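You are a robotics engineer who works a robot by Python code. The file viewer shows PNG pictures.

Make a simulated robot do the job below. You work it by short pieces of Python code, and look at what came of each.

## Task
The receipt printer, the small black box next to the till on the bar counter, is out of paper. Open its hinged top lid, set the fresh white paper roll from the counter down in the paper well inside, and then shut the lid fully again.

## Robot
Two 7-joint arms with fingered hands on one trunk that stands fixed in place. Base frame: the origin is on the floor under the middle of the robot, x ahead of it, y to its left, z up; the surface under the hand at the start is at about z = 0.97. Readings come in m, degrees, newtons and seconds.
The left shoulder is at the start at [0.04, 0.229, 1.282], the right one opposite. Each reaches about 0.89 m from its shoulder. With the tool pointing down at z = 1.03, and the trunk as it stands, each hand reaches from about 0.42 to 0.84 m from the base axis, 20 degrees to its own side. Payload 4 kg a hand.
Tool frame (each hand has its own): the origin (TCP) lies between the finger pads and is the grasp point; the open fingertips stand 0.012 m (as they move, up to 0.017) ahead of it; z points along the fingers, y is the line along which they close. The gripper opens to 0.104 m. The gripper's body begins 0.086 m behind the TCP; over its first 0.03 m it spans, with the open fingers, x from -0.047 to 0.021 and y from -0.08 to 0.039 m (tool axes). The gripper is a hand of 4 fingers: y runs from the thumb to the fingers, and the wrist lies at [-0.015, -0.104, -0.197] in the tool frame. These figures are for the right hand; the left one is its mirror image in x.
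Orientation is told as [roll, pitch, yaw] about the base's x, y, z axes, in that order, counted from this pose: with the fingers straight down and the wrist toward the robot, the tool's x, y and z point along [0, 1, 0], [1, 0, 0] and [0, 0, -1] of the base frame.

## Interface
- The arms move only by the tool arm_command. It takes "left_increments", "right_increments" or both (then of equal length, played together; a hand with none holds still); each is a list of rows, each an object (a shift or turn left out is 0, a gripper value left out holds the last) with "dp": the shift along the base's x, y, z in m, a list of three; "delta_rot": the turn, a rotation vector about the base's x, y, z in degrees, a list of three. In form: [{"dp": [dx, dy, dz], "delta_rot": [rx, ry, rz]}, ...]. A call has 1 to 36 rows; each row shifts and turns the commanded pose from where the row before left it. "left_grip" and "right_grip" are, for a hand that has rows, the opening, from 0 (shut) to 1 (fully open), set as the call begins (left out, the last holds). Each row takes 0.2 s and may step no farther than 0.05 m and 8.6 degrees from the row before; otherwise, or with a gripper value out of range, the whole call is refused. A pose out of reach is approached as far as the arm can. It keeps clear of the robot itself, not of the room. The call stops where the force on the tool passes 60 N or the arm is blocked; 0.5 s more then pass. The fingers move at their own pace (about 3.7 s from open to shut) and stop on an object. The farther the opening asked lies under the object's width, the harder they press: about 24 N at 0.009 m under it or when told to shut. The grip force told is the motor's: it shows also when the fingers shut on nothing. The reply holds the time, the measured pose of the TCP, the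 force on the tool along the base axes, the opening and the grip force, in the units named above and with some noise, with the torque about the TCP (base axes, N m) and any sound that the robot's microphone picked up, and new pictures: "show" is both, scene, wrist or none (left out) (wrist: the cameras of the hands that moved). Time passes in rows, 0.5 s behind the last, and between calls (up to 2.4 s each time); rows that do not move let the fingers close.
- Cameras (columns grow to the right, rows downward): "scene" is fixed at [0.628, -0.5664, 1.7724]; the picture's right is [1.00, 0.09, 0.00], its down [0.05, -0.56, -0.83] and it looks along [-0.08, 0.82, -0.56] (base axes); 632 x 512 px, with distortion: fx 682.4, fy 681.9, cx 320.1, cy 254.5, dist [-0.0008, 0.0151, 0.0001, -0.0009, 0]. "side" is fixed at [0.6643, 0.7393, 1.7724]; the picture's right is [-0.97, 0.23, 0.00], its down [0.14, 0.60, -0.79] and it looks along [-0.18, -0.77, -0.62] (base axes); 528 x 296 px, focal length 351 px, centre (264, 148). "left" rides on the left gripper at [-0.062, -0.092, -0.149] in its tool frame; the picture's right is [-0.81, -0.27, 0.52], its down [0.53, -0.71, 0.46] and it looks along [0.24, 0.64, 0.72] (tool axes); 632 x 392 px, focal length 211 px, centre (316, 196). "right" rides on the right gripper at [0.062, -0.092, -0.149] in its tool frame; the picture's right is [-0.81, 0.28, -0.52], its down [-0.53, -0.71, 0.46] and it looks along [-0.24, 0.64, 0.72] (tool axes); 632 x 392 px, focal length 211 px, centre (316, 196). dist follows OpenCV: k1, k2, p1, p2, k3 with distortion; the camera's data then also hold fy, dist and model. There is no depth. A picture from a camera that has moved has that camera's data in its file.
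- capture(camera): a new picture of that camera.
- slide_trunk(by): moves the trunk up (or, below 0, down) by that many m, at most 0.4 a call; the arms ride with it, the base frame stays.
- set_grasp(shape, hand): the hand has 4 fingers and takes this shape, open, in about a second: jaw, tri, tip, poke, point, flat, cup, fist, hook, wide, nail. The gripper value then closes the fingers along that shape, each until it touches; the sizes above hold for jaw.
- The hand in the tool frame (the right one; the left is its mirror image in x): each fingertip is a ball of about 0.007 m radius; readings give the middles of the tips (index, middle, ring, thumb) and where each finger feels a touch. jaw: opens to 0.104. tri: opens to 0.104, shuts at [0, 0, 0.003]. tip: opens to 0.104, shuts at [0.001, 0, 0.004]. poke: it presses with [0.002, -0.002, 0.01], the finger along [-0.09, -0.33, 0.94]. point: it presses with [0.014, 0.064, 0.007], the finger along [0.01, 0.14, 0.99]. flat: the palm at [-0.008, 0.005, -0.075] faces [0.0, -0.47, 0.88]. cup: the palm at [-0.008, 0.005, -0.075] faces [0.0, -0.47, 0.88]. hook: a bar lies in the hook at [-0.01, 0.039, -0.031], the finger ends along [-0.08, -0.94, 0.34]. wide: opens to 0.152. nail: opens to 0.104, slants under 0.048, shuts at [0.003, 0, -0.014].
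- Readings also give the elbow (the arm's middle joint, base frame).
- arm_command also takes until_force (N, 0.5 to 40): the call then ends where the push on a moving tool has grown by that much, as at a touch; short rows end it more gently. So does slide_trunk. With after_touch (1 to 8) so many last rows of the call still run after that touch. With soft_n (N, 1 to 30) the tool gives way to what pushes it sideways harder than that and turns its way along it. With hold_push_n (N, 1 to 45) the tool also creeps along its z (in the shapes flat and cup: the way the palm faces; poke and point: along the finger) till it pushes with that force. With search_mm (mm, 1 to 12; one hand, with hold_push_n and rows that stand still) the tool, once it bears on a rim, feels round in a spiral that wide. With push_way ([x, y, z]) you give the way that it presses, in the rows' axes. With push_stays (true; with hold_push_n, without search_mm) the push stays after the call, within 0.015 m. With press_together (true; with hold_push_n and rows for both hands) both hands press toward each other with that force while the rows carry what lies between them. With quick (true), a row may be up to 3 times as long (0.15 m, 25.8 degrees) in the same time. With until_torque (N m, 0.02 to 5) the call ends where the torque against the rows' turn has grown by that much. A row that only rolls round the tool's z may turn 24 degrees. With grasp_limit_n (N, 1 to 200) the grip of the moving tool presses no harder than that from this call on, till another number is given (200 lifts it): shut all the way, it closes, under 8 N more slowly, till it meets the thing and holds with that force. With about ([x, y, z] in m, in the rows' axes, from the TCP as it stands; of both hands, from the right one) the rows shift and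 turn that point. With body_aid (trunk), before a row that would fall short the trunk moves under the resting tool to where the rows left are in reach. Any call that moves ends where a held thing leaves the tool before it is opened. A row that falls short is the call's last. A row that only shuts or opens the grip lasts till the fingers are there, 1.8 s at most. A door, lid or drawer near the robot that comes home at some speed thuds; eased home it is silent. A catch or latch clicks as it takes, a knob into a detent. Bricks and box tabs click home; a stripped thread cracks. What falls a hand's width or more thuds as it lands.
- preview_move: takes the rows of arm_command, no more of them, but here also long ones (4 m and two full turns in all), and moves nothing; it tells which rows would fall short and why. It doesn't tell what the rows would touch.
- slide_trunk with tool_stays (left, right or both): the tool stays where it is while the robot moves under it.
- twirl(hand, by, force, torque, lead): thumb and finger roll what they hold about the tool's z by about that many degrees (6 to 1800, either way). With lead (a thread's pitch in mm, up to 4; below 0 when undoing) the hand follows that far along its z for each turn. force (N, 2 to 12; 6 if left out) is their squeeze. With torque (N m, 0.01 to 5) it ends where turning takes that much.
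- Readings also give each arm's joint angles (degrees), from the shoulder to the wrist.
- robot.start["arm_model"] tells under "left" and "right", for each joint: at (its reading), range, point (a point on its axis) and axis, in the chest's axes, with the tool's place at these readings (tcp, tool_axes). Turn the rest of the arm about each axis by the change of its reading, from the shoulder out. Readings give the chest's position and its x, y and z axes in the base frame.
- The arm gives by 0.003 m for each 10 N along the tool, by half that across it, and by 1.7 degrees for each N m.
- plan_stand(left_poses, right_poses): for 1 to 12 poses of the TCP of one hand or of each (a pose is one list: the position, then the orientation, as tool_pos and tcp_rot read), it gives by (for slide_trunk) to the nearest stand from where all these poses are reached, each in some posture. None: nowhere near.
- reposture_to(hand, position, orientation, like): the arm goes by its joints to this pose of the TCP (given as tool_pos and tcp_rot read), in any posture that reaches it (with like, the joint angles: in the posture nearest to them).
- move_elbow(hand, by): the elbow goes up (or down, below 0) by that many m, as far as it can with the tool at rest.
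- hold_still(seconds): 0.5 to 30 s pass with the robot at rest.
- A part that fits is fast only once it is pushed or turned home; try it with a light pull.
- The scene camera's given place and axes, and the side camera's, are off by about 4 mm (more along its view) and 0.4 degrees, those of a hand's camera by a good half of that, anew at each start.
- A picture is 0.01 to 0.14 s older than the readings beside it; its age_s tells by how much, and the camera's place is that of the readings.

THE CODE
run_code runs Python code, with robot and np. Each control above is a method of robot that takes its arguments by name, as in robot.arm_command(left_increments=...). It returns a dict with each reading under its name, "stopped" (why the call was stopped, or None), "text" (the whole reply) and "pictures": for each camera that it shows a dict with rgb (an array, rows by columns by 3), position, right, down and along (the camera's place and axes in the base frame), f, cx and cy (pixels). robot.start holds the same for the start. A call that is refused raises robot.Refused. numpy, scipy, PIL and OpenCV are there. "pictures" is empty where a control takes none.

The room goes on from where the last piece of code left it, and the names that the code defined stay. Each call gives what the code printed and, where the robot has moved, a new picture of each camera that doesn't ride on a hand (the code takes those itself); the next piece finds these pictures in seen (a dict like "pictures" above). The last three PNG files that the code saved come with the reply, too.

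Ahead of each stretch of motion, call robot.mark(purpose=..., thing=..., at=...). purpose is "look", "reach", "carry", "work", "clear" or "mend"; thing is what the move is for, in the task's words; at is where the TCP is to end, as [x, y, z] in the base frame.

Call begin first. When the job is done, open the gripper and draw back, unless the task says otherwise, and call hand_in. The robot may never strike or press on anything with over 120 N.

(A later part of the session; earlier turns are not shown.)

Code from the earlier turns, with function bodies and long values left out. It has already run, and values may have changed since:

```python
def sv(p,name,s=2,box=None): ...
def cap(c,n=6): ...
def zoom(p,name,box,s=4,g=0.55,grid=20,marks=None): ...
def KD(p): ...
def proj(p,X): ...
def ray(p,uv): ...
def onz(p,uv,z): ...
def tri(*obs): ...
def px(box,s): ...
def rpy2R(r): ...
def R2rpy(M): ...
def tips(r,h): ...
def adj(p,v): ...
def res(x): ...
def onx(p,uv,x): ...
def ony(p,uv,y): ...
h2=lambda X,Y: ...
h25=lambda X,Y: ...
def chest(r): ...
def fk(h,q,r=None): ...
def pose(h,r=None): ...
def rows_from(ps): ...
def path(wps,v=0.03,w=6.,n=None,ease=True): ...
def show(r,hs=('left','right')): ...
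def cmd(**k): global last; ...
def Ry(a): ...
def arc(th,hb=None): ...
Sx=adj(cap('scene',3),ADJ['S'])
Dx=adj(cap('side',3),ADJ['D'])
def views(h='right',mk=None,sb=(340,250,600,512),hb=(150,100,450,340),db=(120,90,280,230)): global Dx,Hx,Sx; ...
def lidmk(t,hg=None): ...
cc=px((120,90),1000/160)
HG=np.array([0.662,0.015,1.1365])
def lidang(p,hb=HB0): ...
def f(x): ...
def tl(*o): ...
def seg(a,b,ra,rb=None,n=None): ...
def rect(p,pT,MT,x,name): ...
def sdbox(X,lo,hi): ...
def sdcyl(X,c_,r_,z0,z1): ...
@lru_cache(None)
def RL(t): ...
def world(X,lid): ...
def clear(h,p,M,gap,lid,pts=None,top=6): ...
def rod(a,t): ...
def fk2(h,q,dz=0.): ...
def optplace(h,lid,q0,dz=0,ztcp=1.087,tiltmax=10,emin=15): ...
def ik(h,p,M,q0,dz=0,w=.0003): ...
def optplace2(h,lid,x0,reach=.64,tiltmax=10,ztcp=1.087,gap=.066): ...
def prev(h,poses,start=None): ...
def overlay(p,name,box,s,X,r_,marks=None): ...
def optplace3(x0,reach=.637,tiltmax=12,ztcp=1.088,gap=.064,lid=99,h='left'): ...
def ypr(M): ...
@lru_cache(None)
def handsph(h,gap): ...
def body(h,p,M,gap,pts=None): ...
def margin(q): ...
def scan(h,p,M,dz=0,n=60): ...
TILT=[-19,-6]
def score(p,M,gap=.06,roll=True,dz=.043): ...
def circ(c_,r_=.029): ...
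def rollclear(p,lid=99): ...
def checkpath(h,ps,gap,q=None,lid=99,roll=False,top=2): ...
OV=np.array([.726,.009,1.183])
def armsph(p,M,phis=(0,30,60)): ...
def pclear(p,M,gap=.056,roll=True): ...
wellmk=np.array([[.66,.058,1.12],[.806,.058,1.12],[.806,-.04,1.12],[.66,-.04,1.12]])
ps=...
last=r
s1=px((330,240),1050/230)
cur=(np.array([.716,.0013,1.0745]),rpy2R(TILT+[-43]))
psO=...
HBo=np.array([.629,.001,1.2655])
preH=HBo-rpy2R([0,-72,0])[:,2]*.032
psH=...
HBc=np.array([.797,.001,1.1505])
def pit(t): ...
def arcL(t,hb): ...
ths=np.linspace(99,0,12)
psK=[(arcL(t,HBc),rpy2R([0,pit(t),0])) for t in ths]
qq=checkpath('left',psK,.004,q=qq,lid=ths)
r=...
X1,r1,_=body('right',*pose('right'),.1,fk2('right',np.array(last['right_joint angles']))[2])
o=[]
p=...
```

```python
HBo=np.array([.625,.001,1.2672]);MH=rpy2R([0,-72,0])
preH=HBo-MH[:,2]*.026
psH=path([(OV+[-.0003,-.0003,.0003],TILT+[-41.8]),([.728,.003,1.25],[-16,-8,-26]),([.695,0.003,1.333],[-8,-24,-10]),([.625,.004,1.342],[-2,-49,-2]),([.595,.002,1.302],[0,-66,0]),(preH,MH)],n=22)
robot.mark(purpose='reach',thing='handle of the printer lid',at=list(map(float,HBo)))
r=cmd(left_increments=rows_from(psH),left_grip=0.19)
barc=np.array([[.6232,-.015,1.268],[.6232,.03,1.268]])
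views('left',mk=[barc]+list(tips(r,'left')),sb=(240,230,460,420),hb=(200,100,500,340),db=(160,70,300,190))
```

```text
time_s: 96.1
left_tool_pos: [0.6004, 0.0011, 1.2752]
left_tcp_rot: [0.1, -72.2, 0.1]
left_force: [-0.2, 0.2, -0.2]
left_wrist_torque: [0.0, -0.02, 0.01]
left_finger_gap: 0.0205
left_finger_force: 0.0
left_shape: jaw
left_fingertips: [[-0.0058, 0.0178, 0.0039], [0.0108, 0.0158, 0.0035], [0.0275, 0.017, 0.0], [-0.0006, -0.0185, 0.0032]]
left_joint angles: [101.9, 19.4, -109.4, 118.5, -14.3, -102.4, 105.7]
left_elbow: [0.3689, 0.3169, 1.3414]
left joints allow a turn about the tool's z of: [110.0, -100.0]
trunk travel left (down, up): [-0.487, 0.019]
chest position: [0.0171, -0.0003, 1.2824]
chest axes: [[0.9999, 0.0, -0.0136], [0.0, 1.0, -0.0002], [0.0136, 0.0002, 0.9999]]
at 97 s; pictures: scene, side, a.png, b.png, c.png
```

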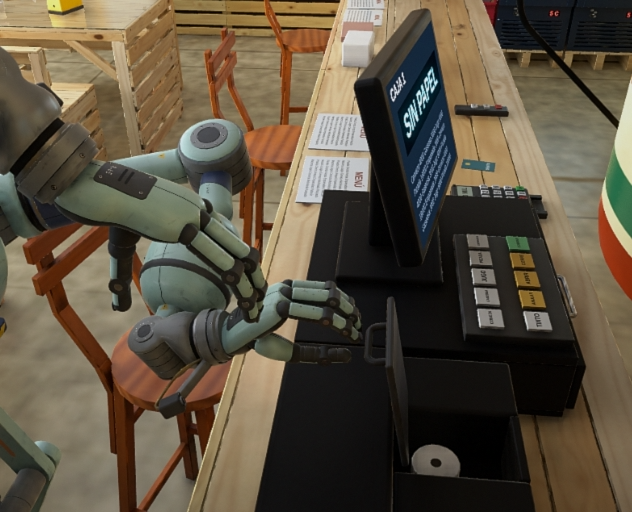

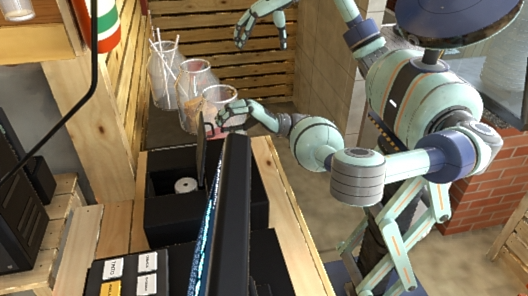

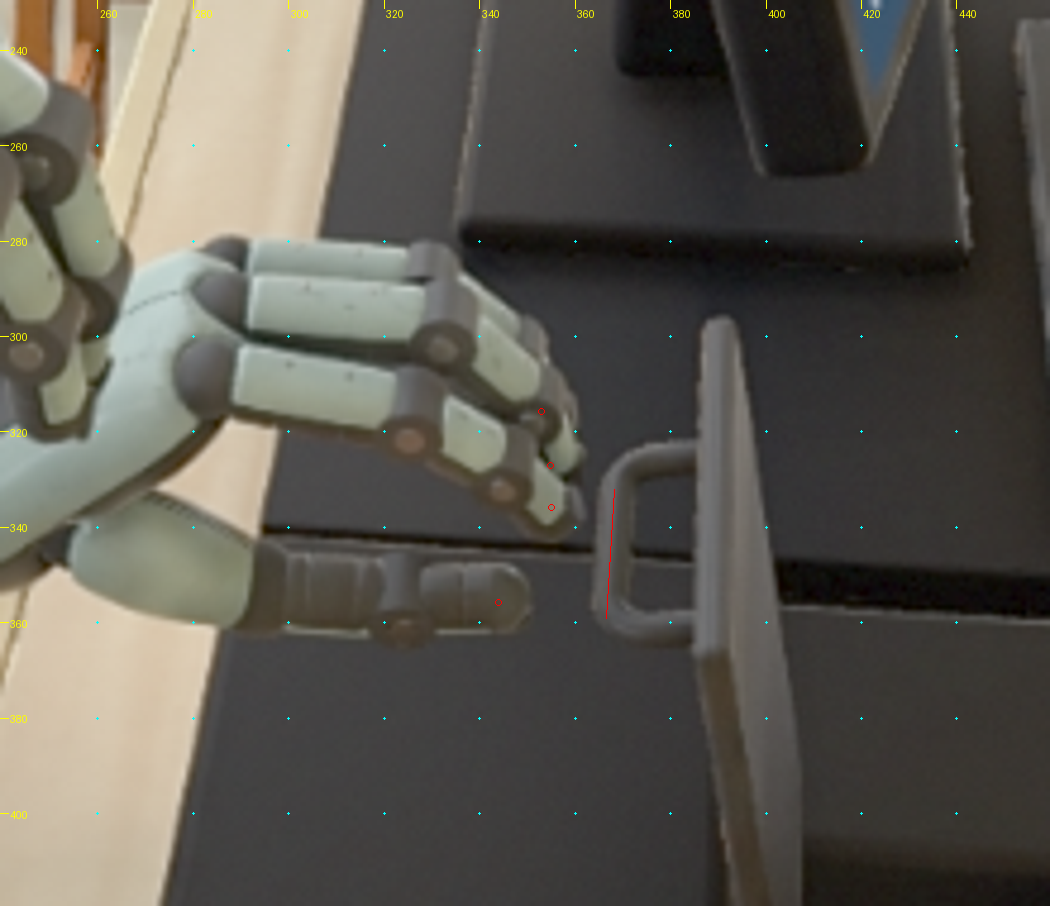

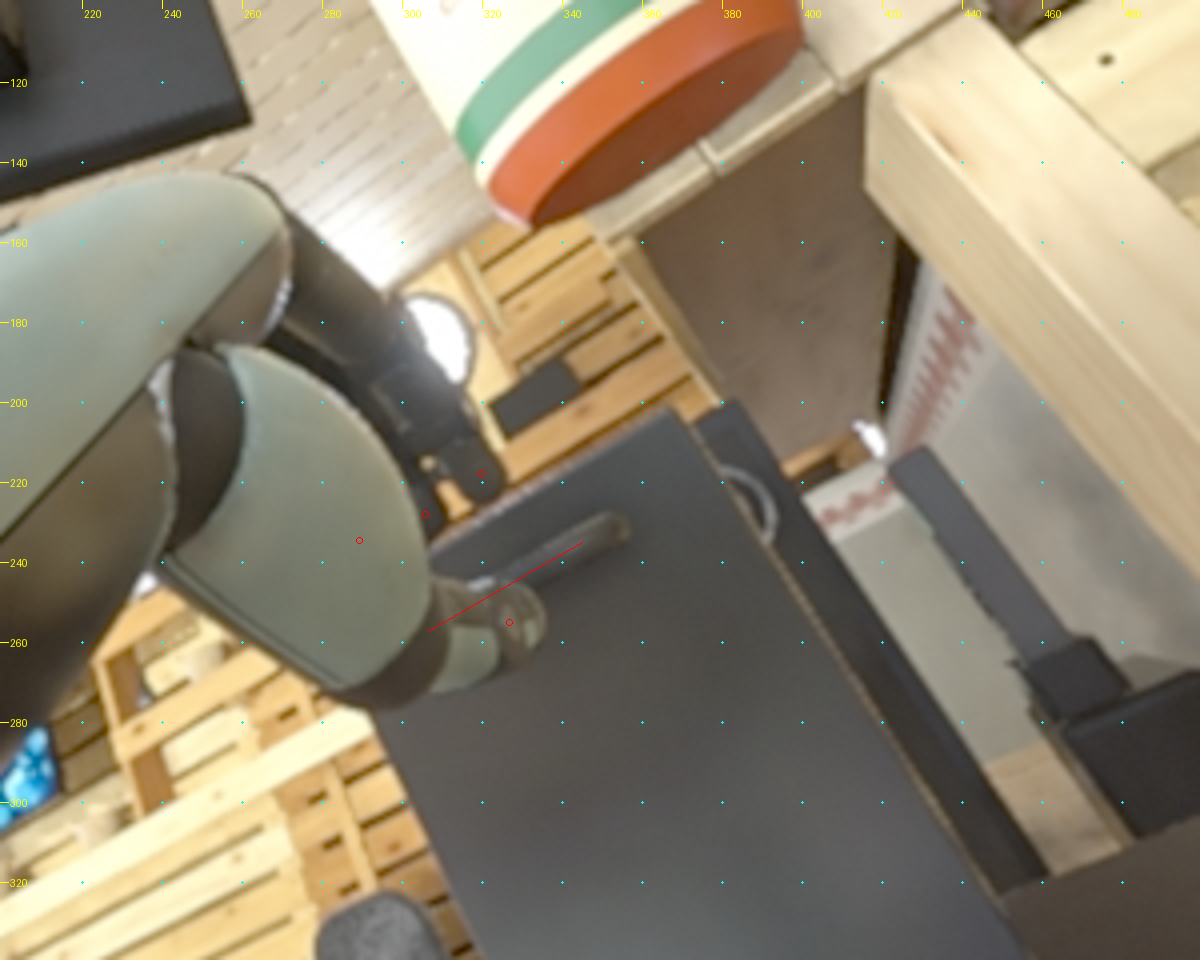

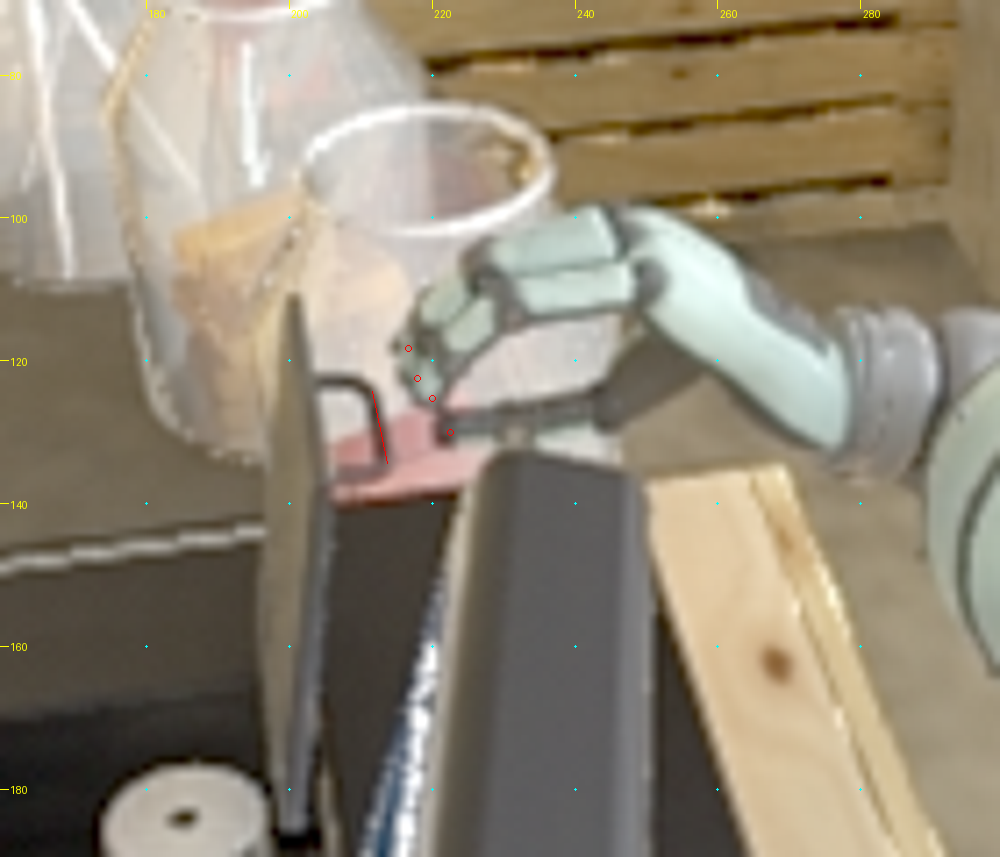

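```python
HBo=np.array([.6245,.001,1.2678])
r=cmd(left_increments=rows_from(path([(preH,MH),(HBo,MH)],n=5)),until_force=5)
r=cmd(left_increments=[{}]*2,left_grip=0.0,grasp_limit_n=15)
views('left',mk=[barc]+lidmk(99),sb=(240,230,460,420),hb=(200,100,500,340),db=(160,70,300,190))
```

```text
time_s: 100.4
left_tool_pos: [0.6257, 0.0025, 1.2681]
left_tcp_rot: [0.2, -72.1, -0.1]
left_force: [0.4, 0.4, -0.6]
left_wrist_torque: [0.01, 0.01, -0.03]
left_finger_gap: 0.0205
left_finger_force: 0.0
left_shape: jaw
left_fingertips: [[-0.0058, 0.0178, 0.0039], [0.0108, 0.0158, 0.0035], [0.0275, 0.017, 0.0], [-0.0006, -0.0185, 0.0032]]
left_joint angles: [101.2, 19.3, -110.2, 113.8, -15.0, -98.3, 107.5]
left_elbow: [0.3703, 0.3145, 1.3361]
left joints allow a turn about the tool's z of: [110.0, -110.0]
trunk travel left (down, up): [-0.487, 0.019]
chest position: [0.0172, -0.0007, 1.2822]
chest axes: [[0.9999, 0.0, -0.0137], [0.0, 1.0, 0.0001], [0.0137, -0.0001, 0.9999]]
time_s: 102.5
left_tool_pos: [0.6283, 0.001, 1.2664]
left_tcp_rot: [0.6, -72.1, -0.5]
left_force: [2.1, -0.3, 0.7]
left_mean force: [0.91, 0.02, 0.61]
left_wrist_torque: [0.09, -0.03, -0.04]
left_finger_gap: 0.0029
left_finger_force: 14.6
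left_shape: jaw
left_fingertips: [[-0.0061, 0.0061, 0.0026], [0.0113, 0.0073, 0.0044], [0.0266, 0.0093, -0.0004], [-0.0003, -0.0077, 0.0019]]
left_touch: [[-0.0066, 0.0027, -0.0008], [0.0113, 0.0033, -0.0004], [0.0266, 0.0038, -0.0011], [-0.0002, -0.0042, -0.0016]]
left_joint angles: [101.2, 19.3, -110.3, 113.7, -15.0, -98.2, 107.4]
left_elbow: [0.3687, 0.3136, 1.3362]
left joints allow a turn about the tool's z of: [110.0, -110.0]
trunk travel left (down, up): [-0.487, 0.019]
chest position: [0.0181, 0.0005, 1.2818]
chest axes: [[0.9999, 0.0, -0.0142], [0.0, 1.0, 0.0], [0.0142, 0.0, 0.9999]]
at 103 s; pictures: scene, side, a.png, b.png, c.png
```

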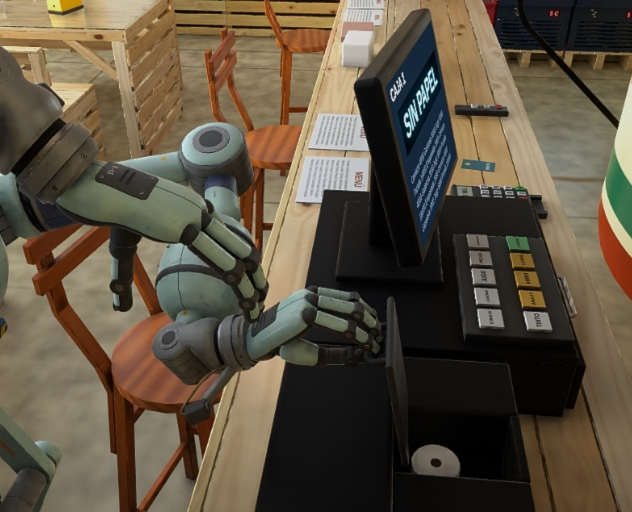

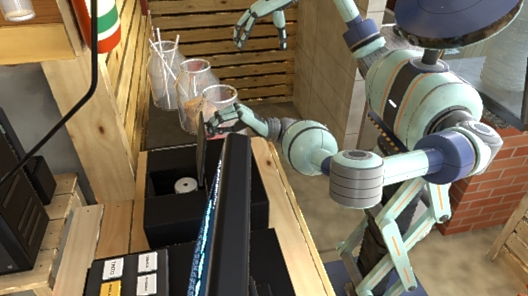

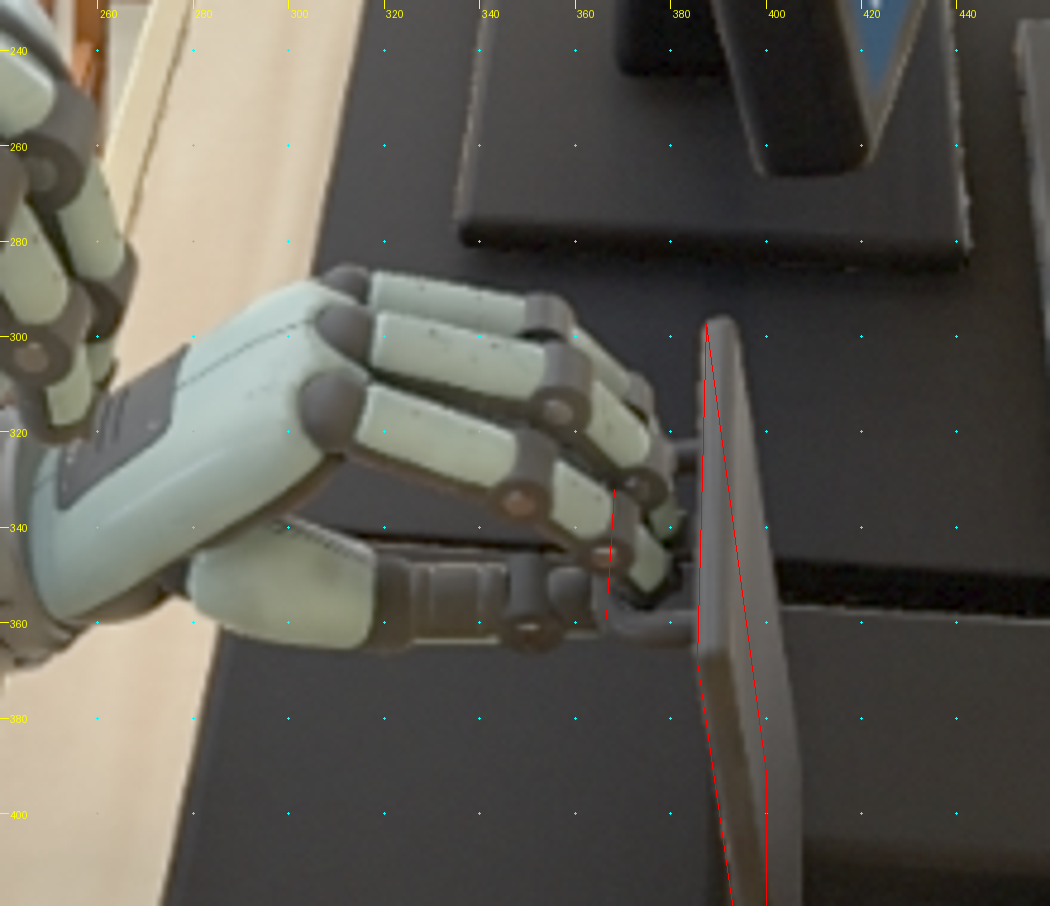

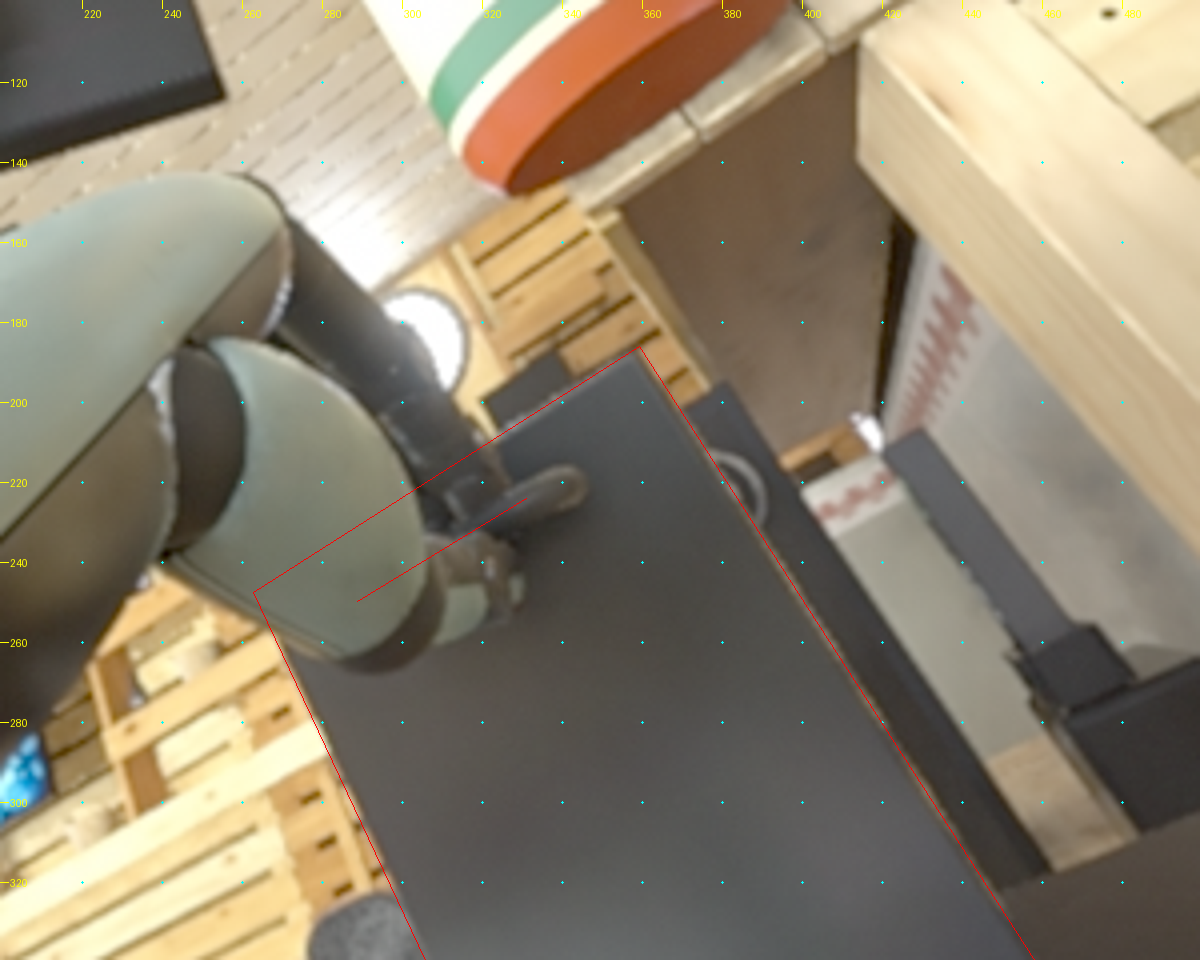

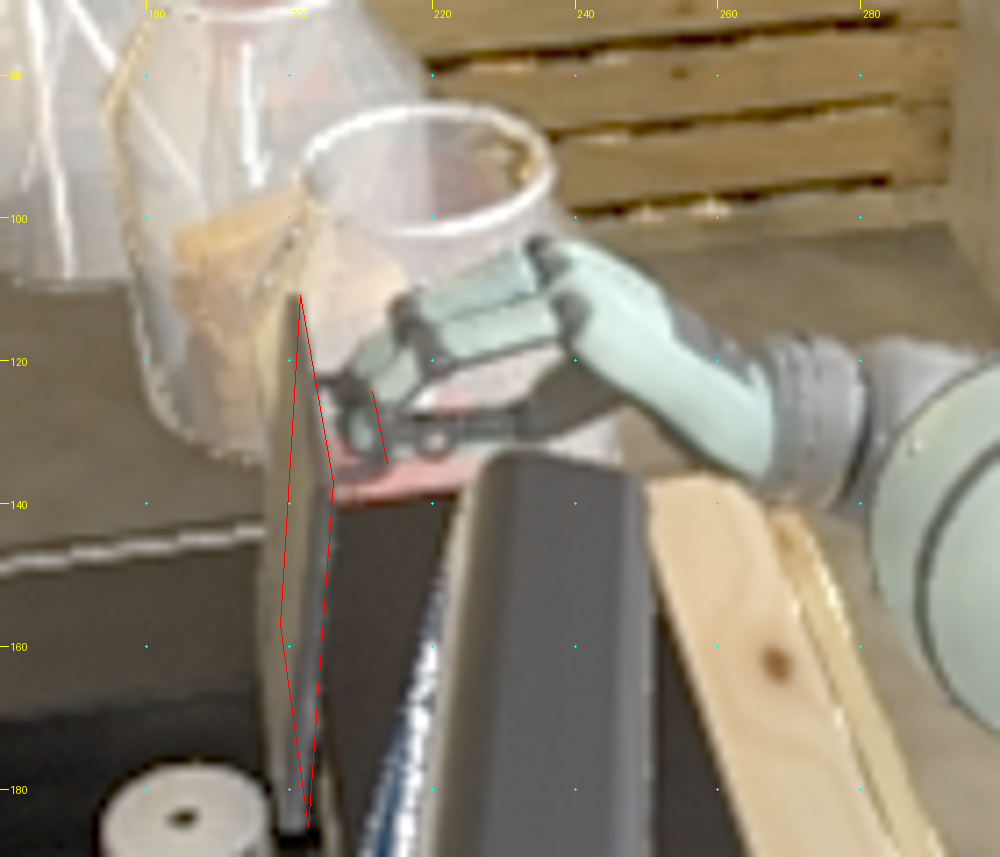

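```python
BAR=np.array([.7972,.001,1.154])
def closepose(t):
    M=rpy2R([0,pit(t),0]);return arcL(t,BAR)+M[:,2]*.003,M
robot.mark(purpose='work',thing='printer lid (shut it)',at=list(map(float,closepose(0)[0])))
ths=[99,97,93.5]+list(np.linspace(89,14,16))+[10,7]
r=cmd(left_increments=rows_from([closepose(t) for t in ths]),until_force=14)
print(closepose(7)[0])
views('left',mk=lidmk(7),sb=(340,280,580,512),hb=(200,100,500,340),db=(120,110,260,230))
```

```text
time_s: 112.6
left_tool_pos: [0.7955, 0.0009, 1.1687]
left_tcp_rot: [0.0, -30.5, 0.1]
left_force: [1.8, 0.8, 1.0]
left_wrist_torque: [-0.06, 0.02, -0.01]
left_finger_gap: 0.0002
left_finger_force: 15.1
left_shape: jaw
left_fingertips: [[-0.0068, 0.0061, 0.0037], [0.0117, 0.0023, 0.0028], [0.0281, 0.0078, -0.0006], [0.0, -0.0018, 0.0003]]
left_touch: [[-0.0072, 0.0077, -0.01], -, [0.0278, 0.0063, -0.0061], -]
left_joint angles: [98.0, 9.3, -102.2, 65.6, 33.7, -55.1, 82.6]
left_elbow: [0.3802, 0.2546, 1.3221]
left joints allow a turn about the tool's z of: [40.0, -50.0]
trunk travel left (down, up): [-0.487, 0.019]
chest position: [0.0182, -0.0003, 1.2835]
chest axes: [[0.9999, 0.0, -0.0139], [0.0, 1.0, 0.0], [0.0139, 0.0, 0.9999]]
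[0.7956 0.001  1.1678]
at 113 s; pictures: scene, side, a.png, b.png, c.png
```

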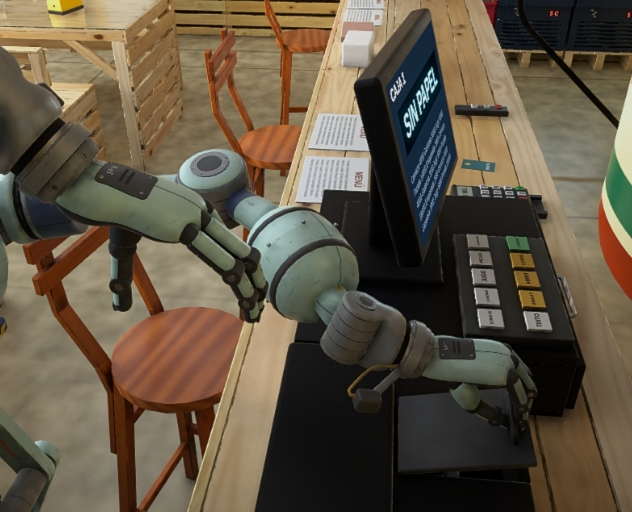

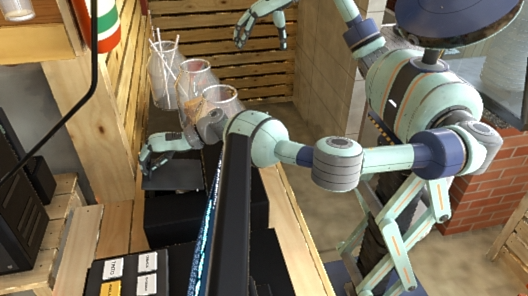

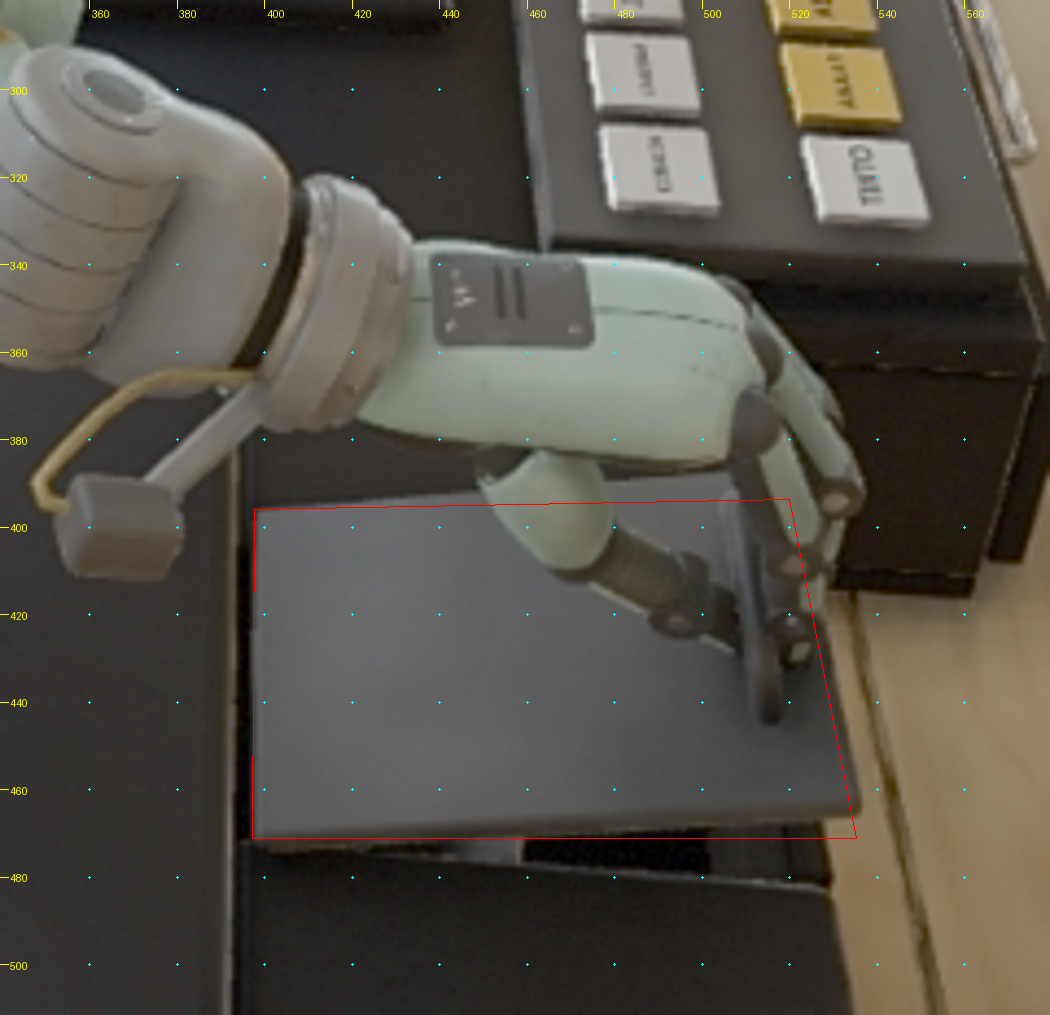

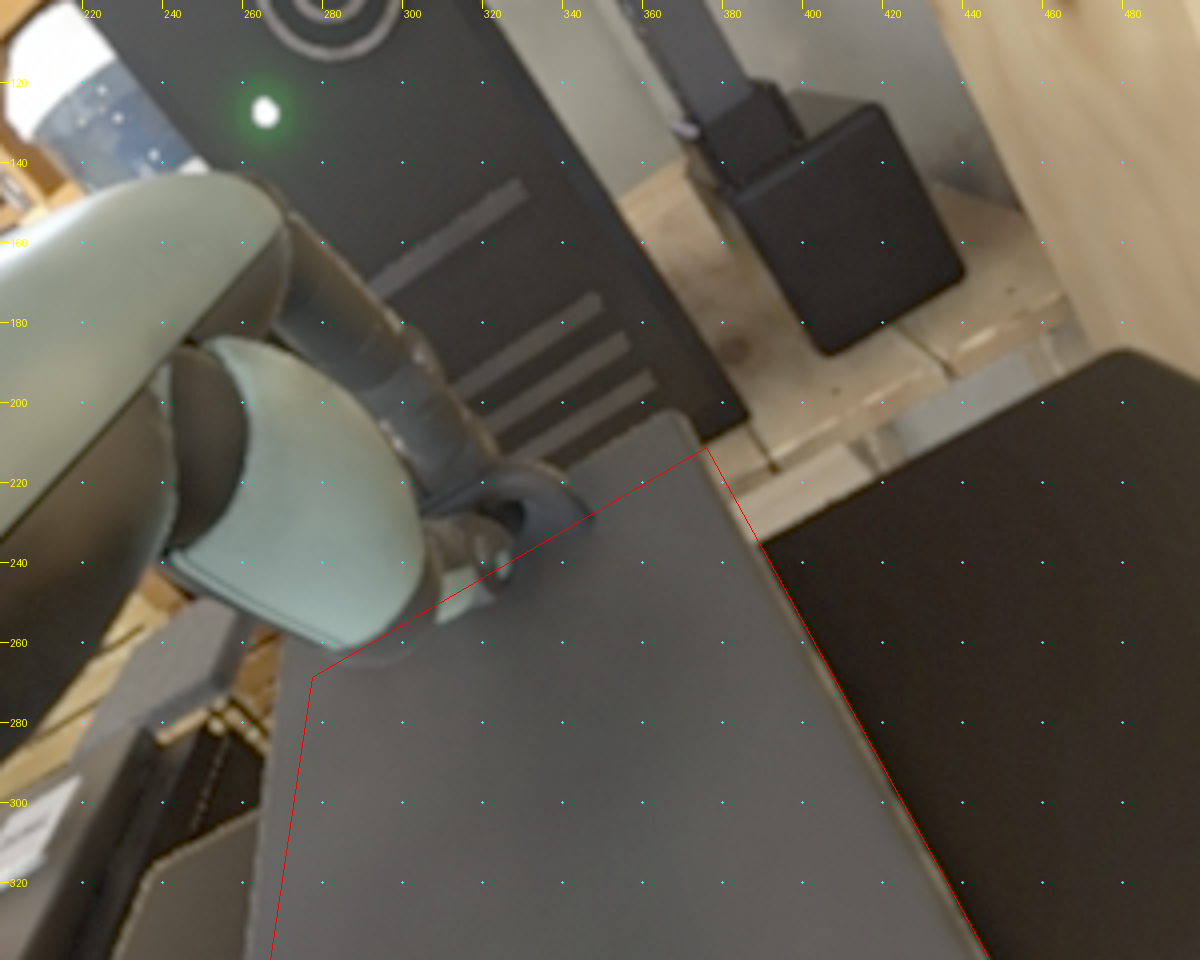

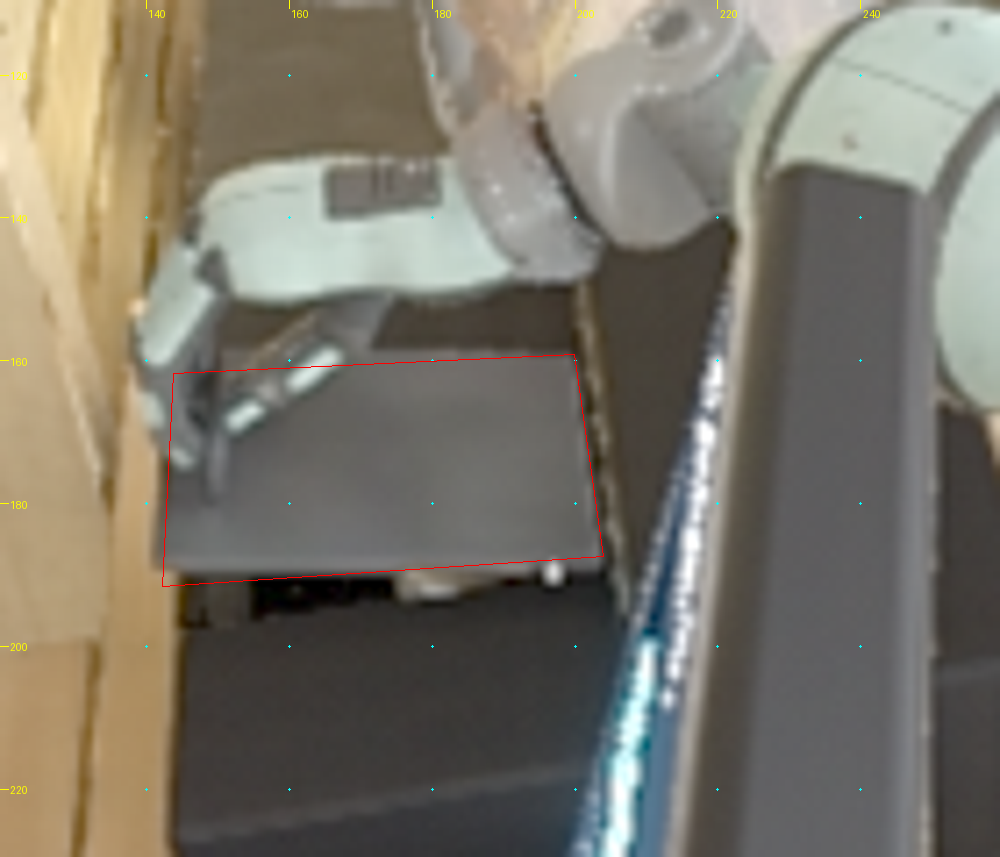

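```python
p7,M7=closepose(7)
def endpose(d):
    p=HG+Ry(d)@(p7-HG);p[1]=p7[1];return p,rpy2R([0,pit(7)+min(d,11)*.6,0])
ds=[0,1.5,3.5,5.5,7,8.3,9.3,10,10.7,11.4,12.1,12.8,13.5]
r=cmd(left_increments=rows_from([endpose(d) for d in ds]),until_force=7)
views('left',mk=lidmk(0),sb=(340,280,580,512),hb=(200,100,500,340),db=(120,110,260,230))
```

```text
time_s: 118.3
left_tool_pos: [0.7982, 0.0013, 1.1398]
left_tcp_rot: [-0.3, -24.4, 0.1]
left_force: [5.7, -0.6, 4.7]
left_wrist_torque: [-0.04, 0.01, -0.02]
left_finger_gap: 0.0001
left_finger_force: 15.2
left_shape: jaw
left_fingertips: [[-0.0061, 0.0072, 0.0037], [0.0117, 0.0023, 0.0028], [0.0271, 0.0081, -0.0002], [0.0, -0.0007, -0.0001]]
left_touch: [[-0.007, 0.0098, -0.0116], -, [0.029, 0.0085, -0.0072], -]
left_joint angles: [96.6, 7.1, -102.5, 59.5, 41.8, -52.5, 76.4]
left_elbow: [0.3842, 0.2422, 1.3153]
left joints allow a turn about the tool's z of: [30.0, -40.0]
trunk travel left (down, up): [-0.487, 0.019]
chest position: [0.0181, -0.0002, 1.283]
chest axes: [[0.9999, 0.0, -0.0139], [0.0, 1.0, 0.0], [0.0139, 0.0, 0.9999]]
heard: click
at 119 s; pictures: scene, side, a.png, b.png, c.png
```

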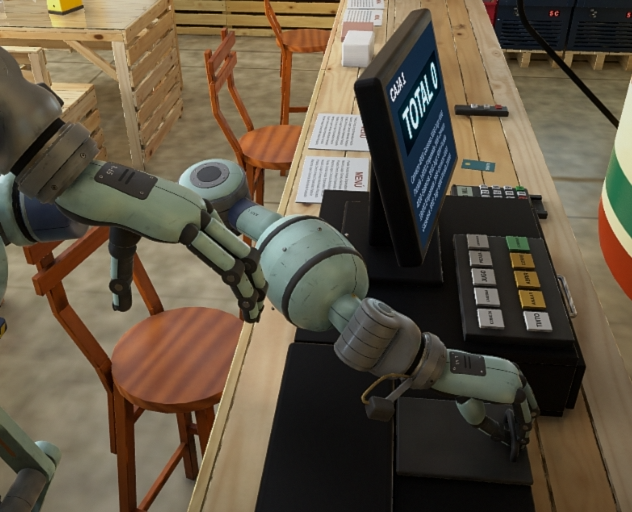

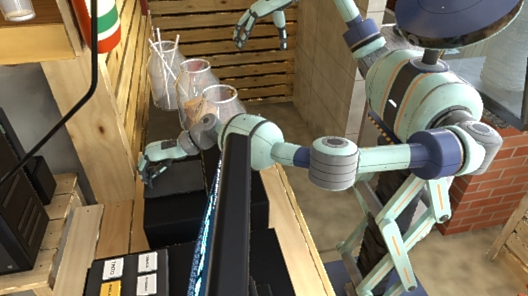

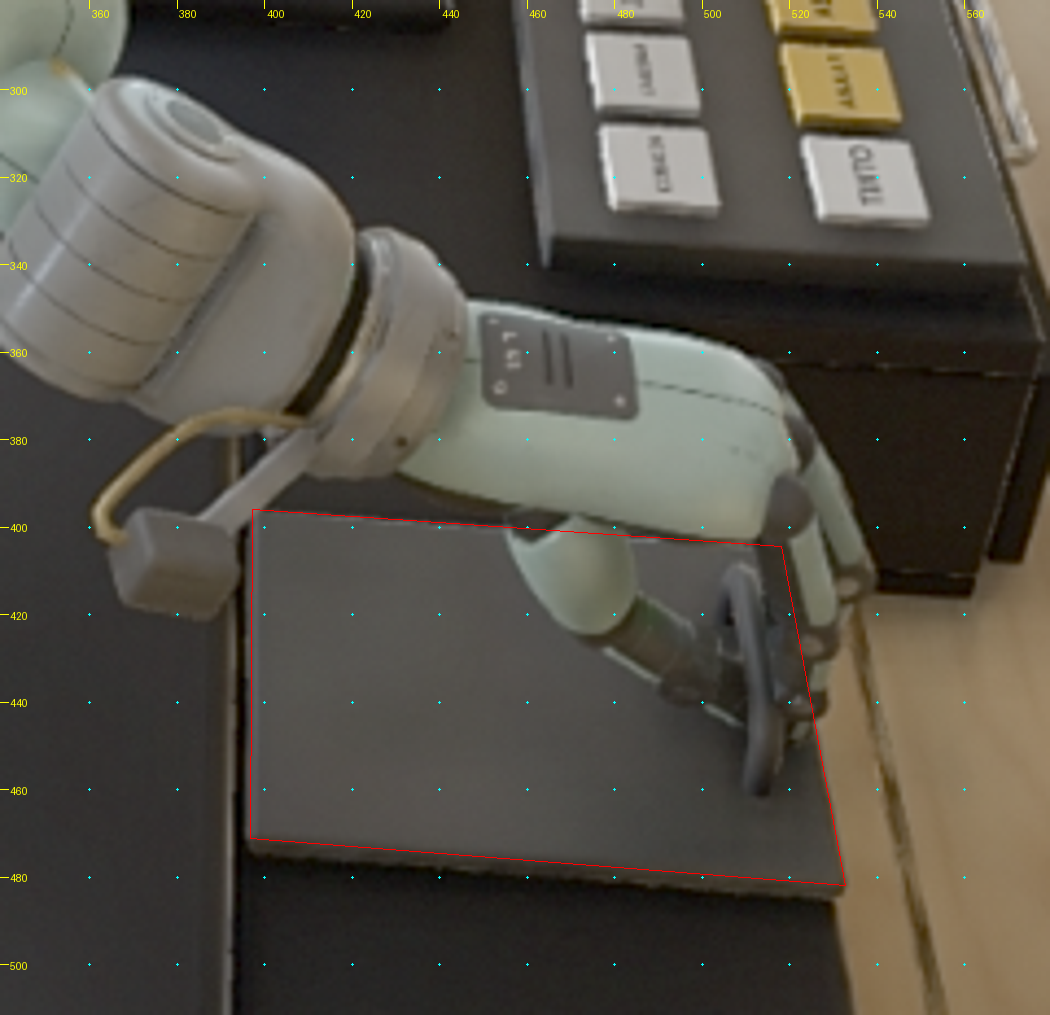

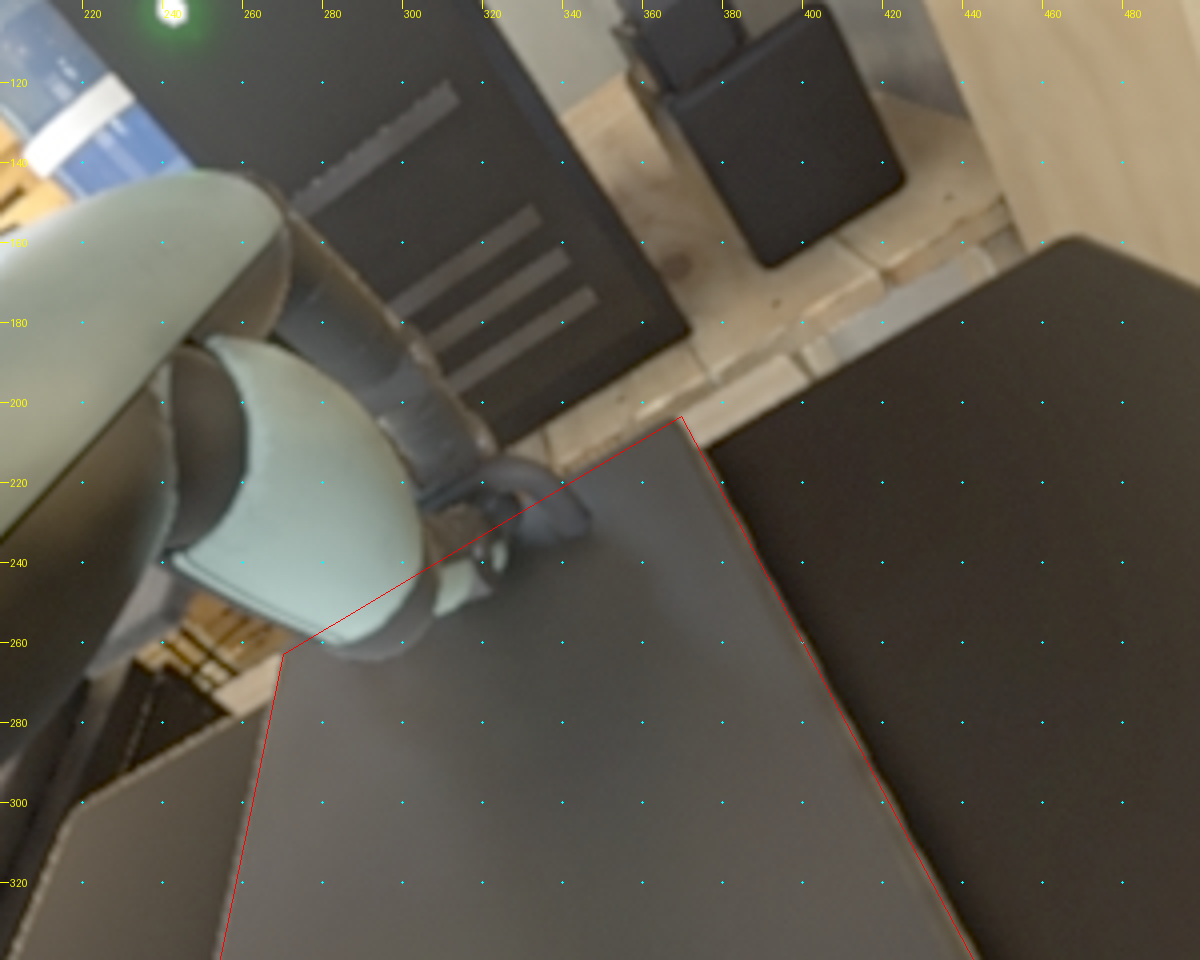

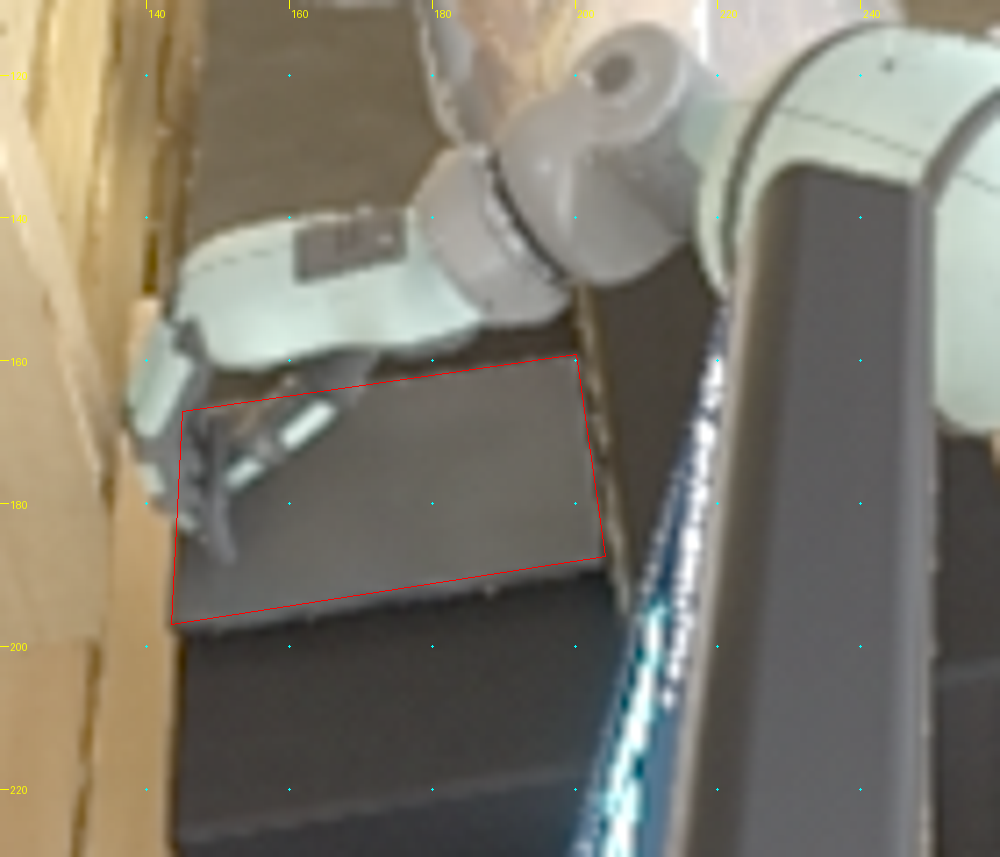

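```python
END=np.array([.50,.12,1.36])
robot.mark(purpose='clear',thing='printer lid',at=list(map(float,END)))
r=cmd(left_increments=[dict(dp=[0.0005,0,z]) for z in (0.0005,.001,.002,.0025,.0025)],left_grip=0.22)
if r['left_finger_gap']>0.018 and np.linalg.norm(r['left_force'])<6:
    p,M=pose('left')
    r=cmd(left_increments=rows_from(path([(p,M),(p+[-.002,0,.012],M),(p+[-.018,0,.045],M)],n=6)),until_force=6)
views('left',mk=lidmk(0),sb=(340,280,580,512),hb=(200,100,500,340),db=(120,110,260,230))
```

```text
time_s: 122.5
left_tool_pos: [0.8004, 0.0008, 1.1523]
left_tcp_rot: [0.1, -24.2, 0.0]
left_force: [4.0, 0.7, 10.6]
left_wrist_torque: [-0.04, 0.14, 0.01]
left_finger_gap: 0.0275
left_finger_force: 0.0
left_shape: jaw
left_fingertips: [[-0.0067, 0.0193, 0.0037], [0.0113, 0.0181, 0.0034], [0.0275, 0.0197, 0.0002], [-0.0015, -0.0239, 0.0032]]
left_touch: [-, -, -, [-0.0056, -0.0275, 0.0124]]
left_joint angles: [97.3, 6.7, -101.7, 58.4, 43.4, -52.9, 74.1]
left_elbow: [0.3845, 0.2393, 1.3201]
left joints allow a turn about the tool's z of: [30.0, -40.0]
trunk travel left (down, up): [-0.487, 0.02]
chest position: [0.0172, 0.0003, 1.2819]
chest axes: [[0.9999, 0.0, -0.0127], [0.0, 1.0, 0.0001], [0.0127, -0.0001, 0.9999]]
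at 123 s; pictures: scene, side, a.png, b.png, c.png
```

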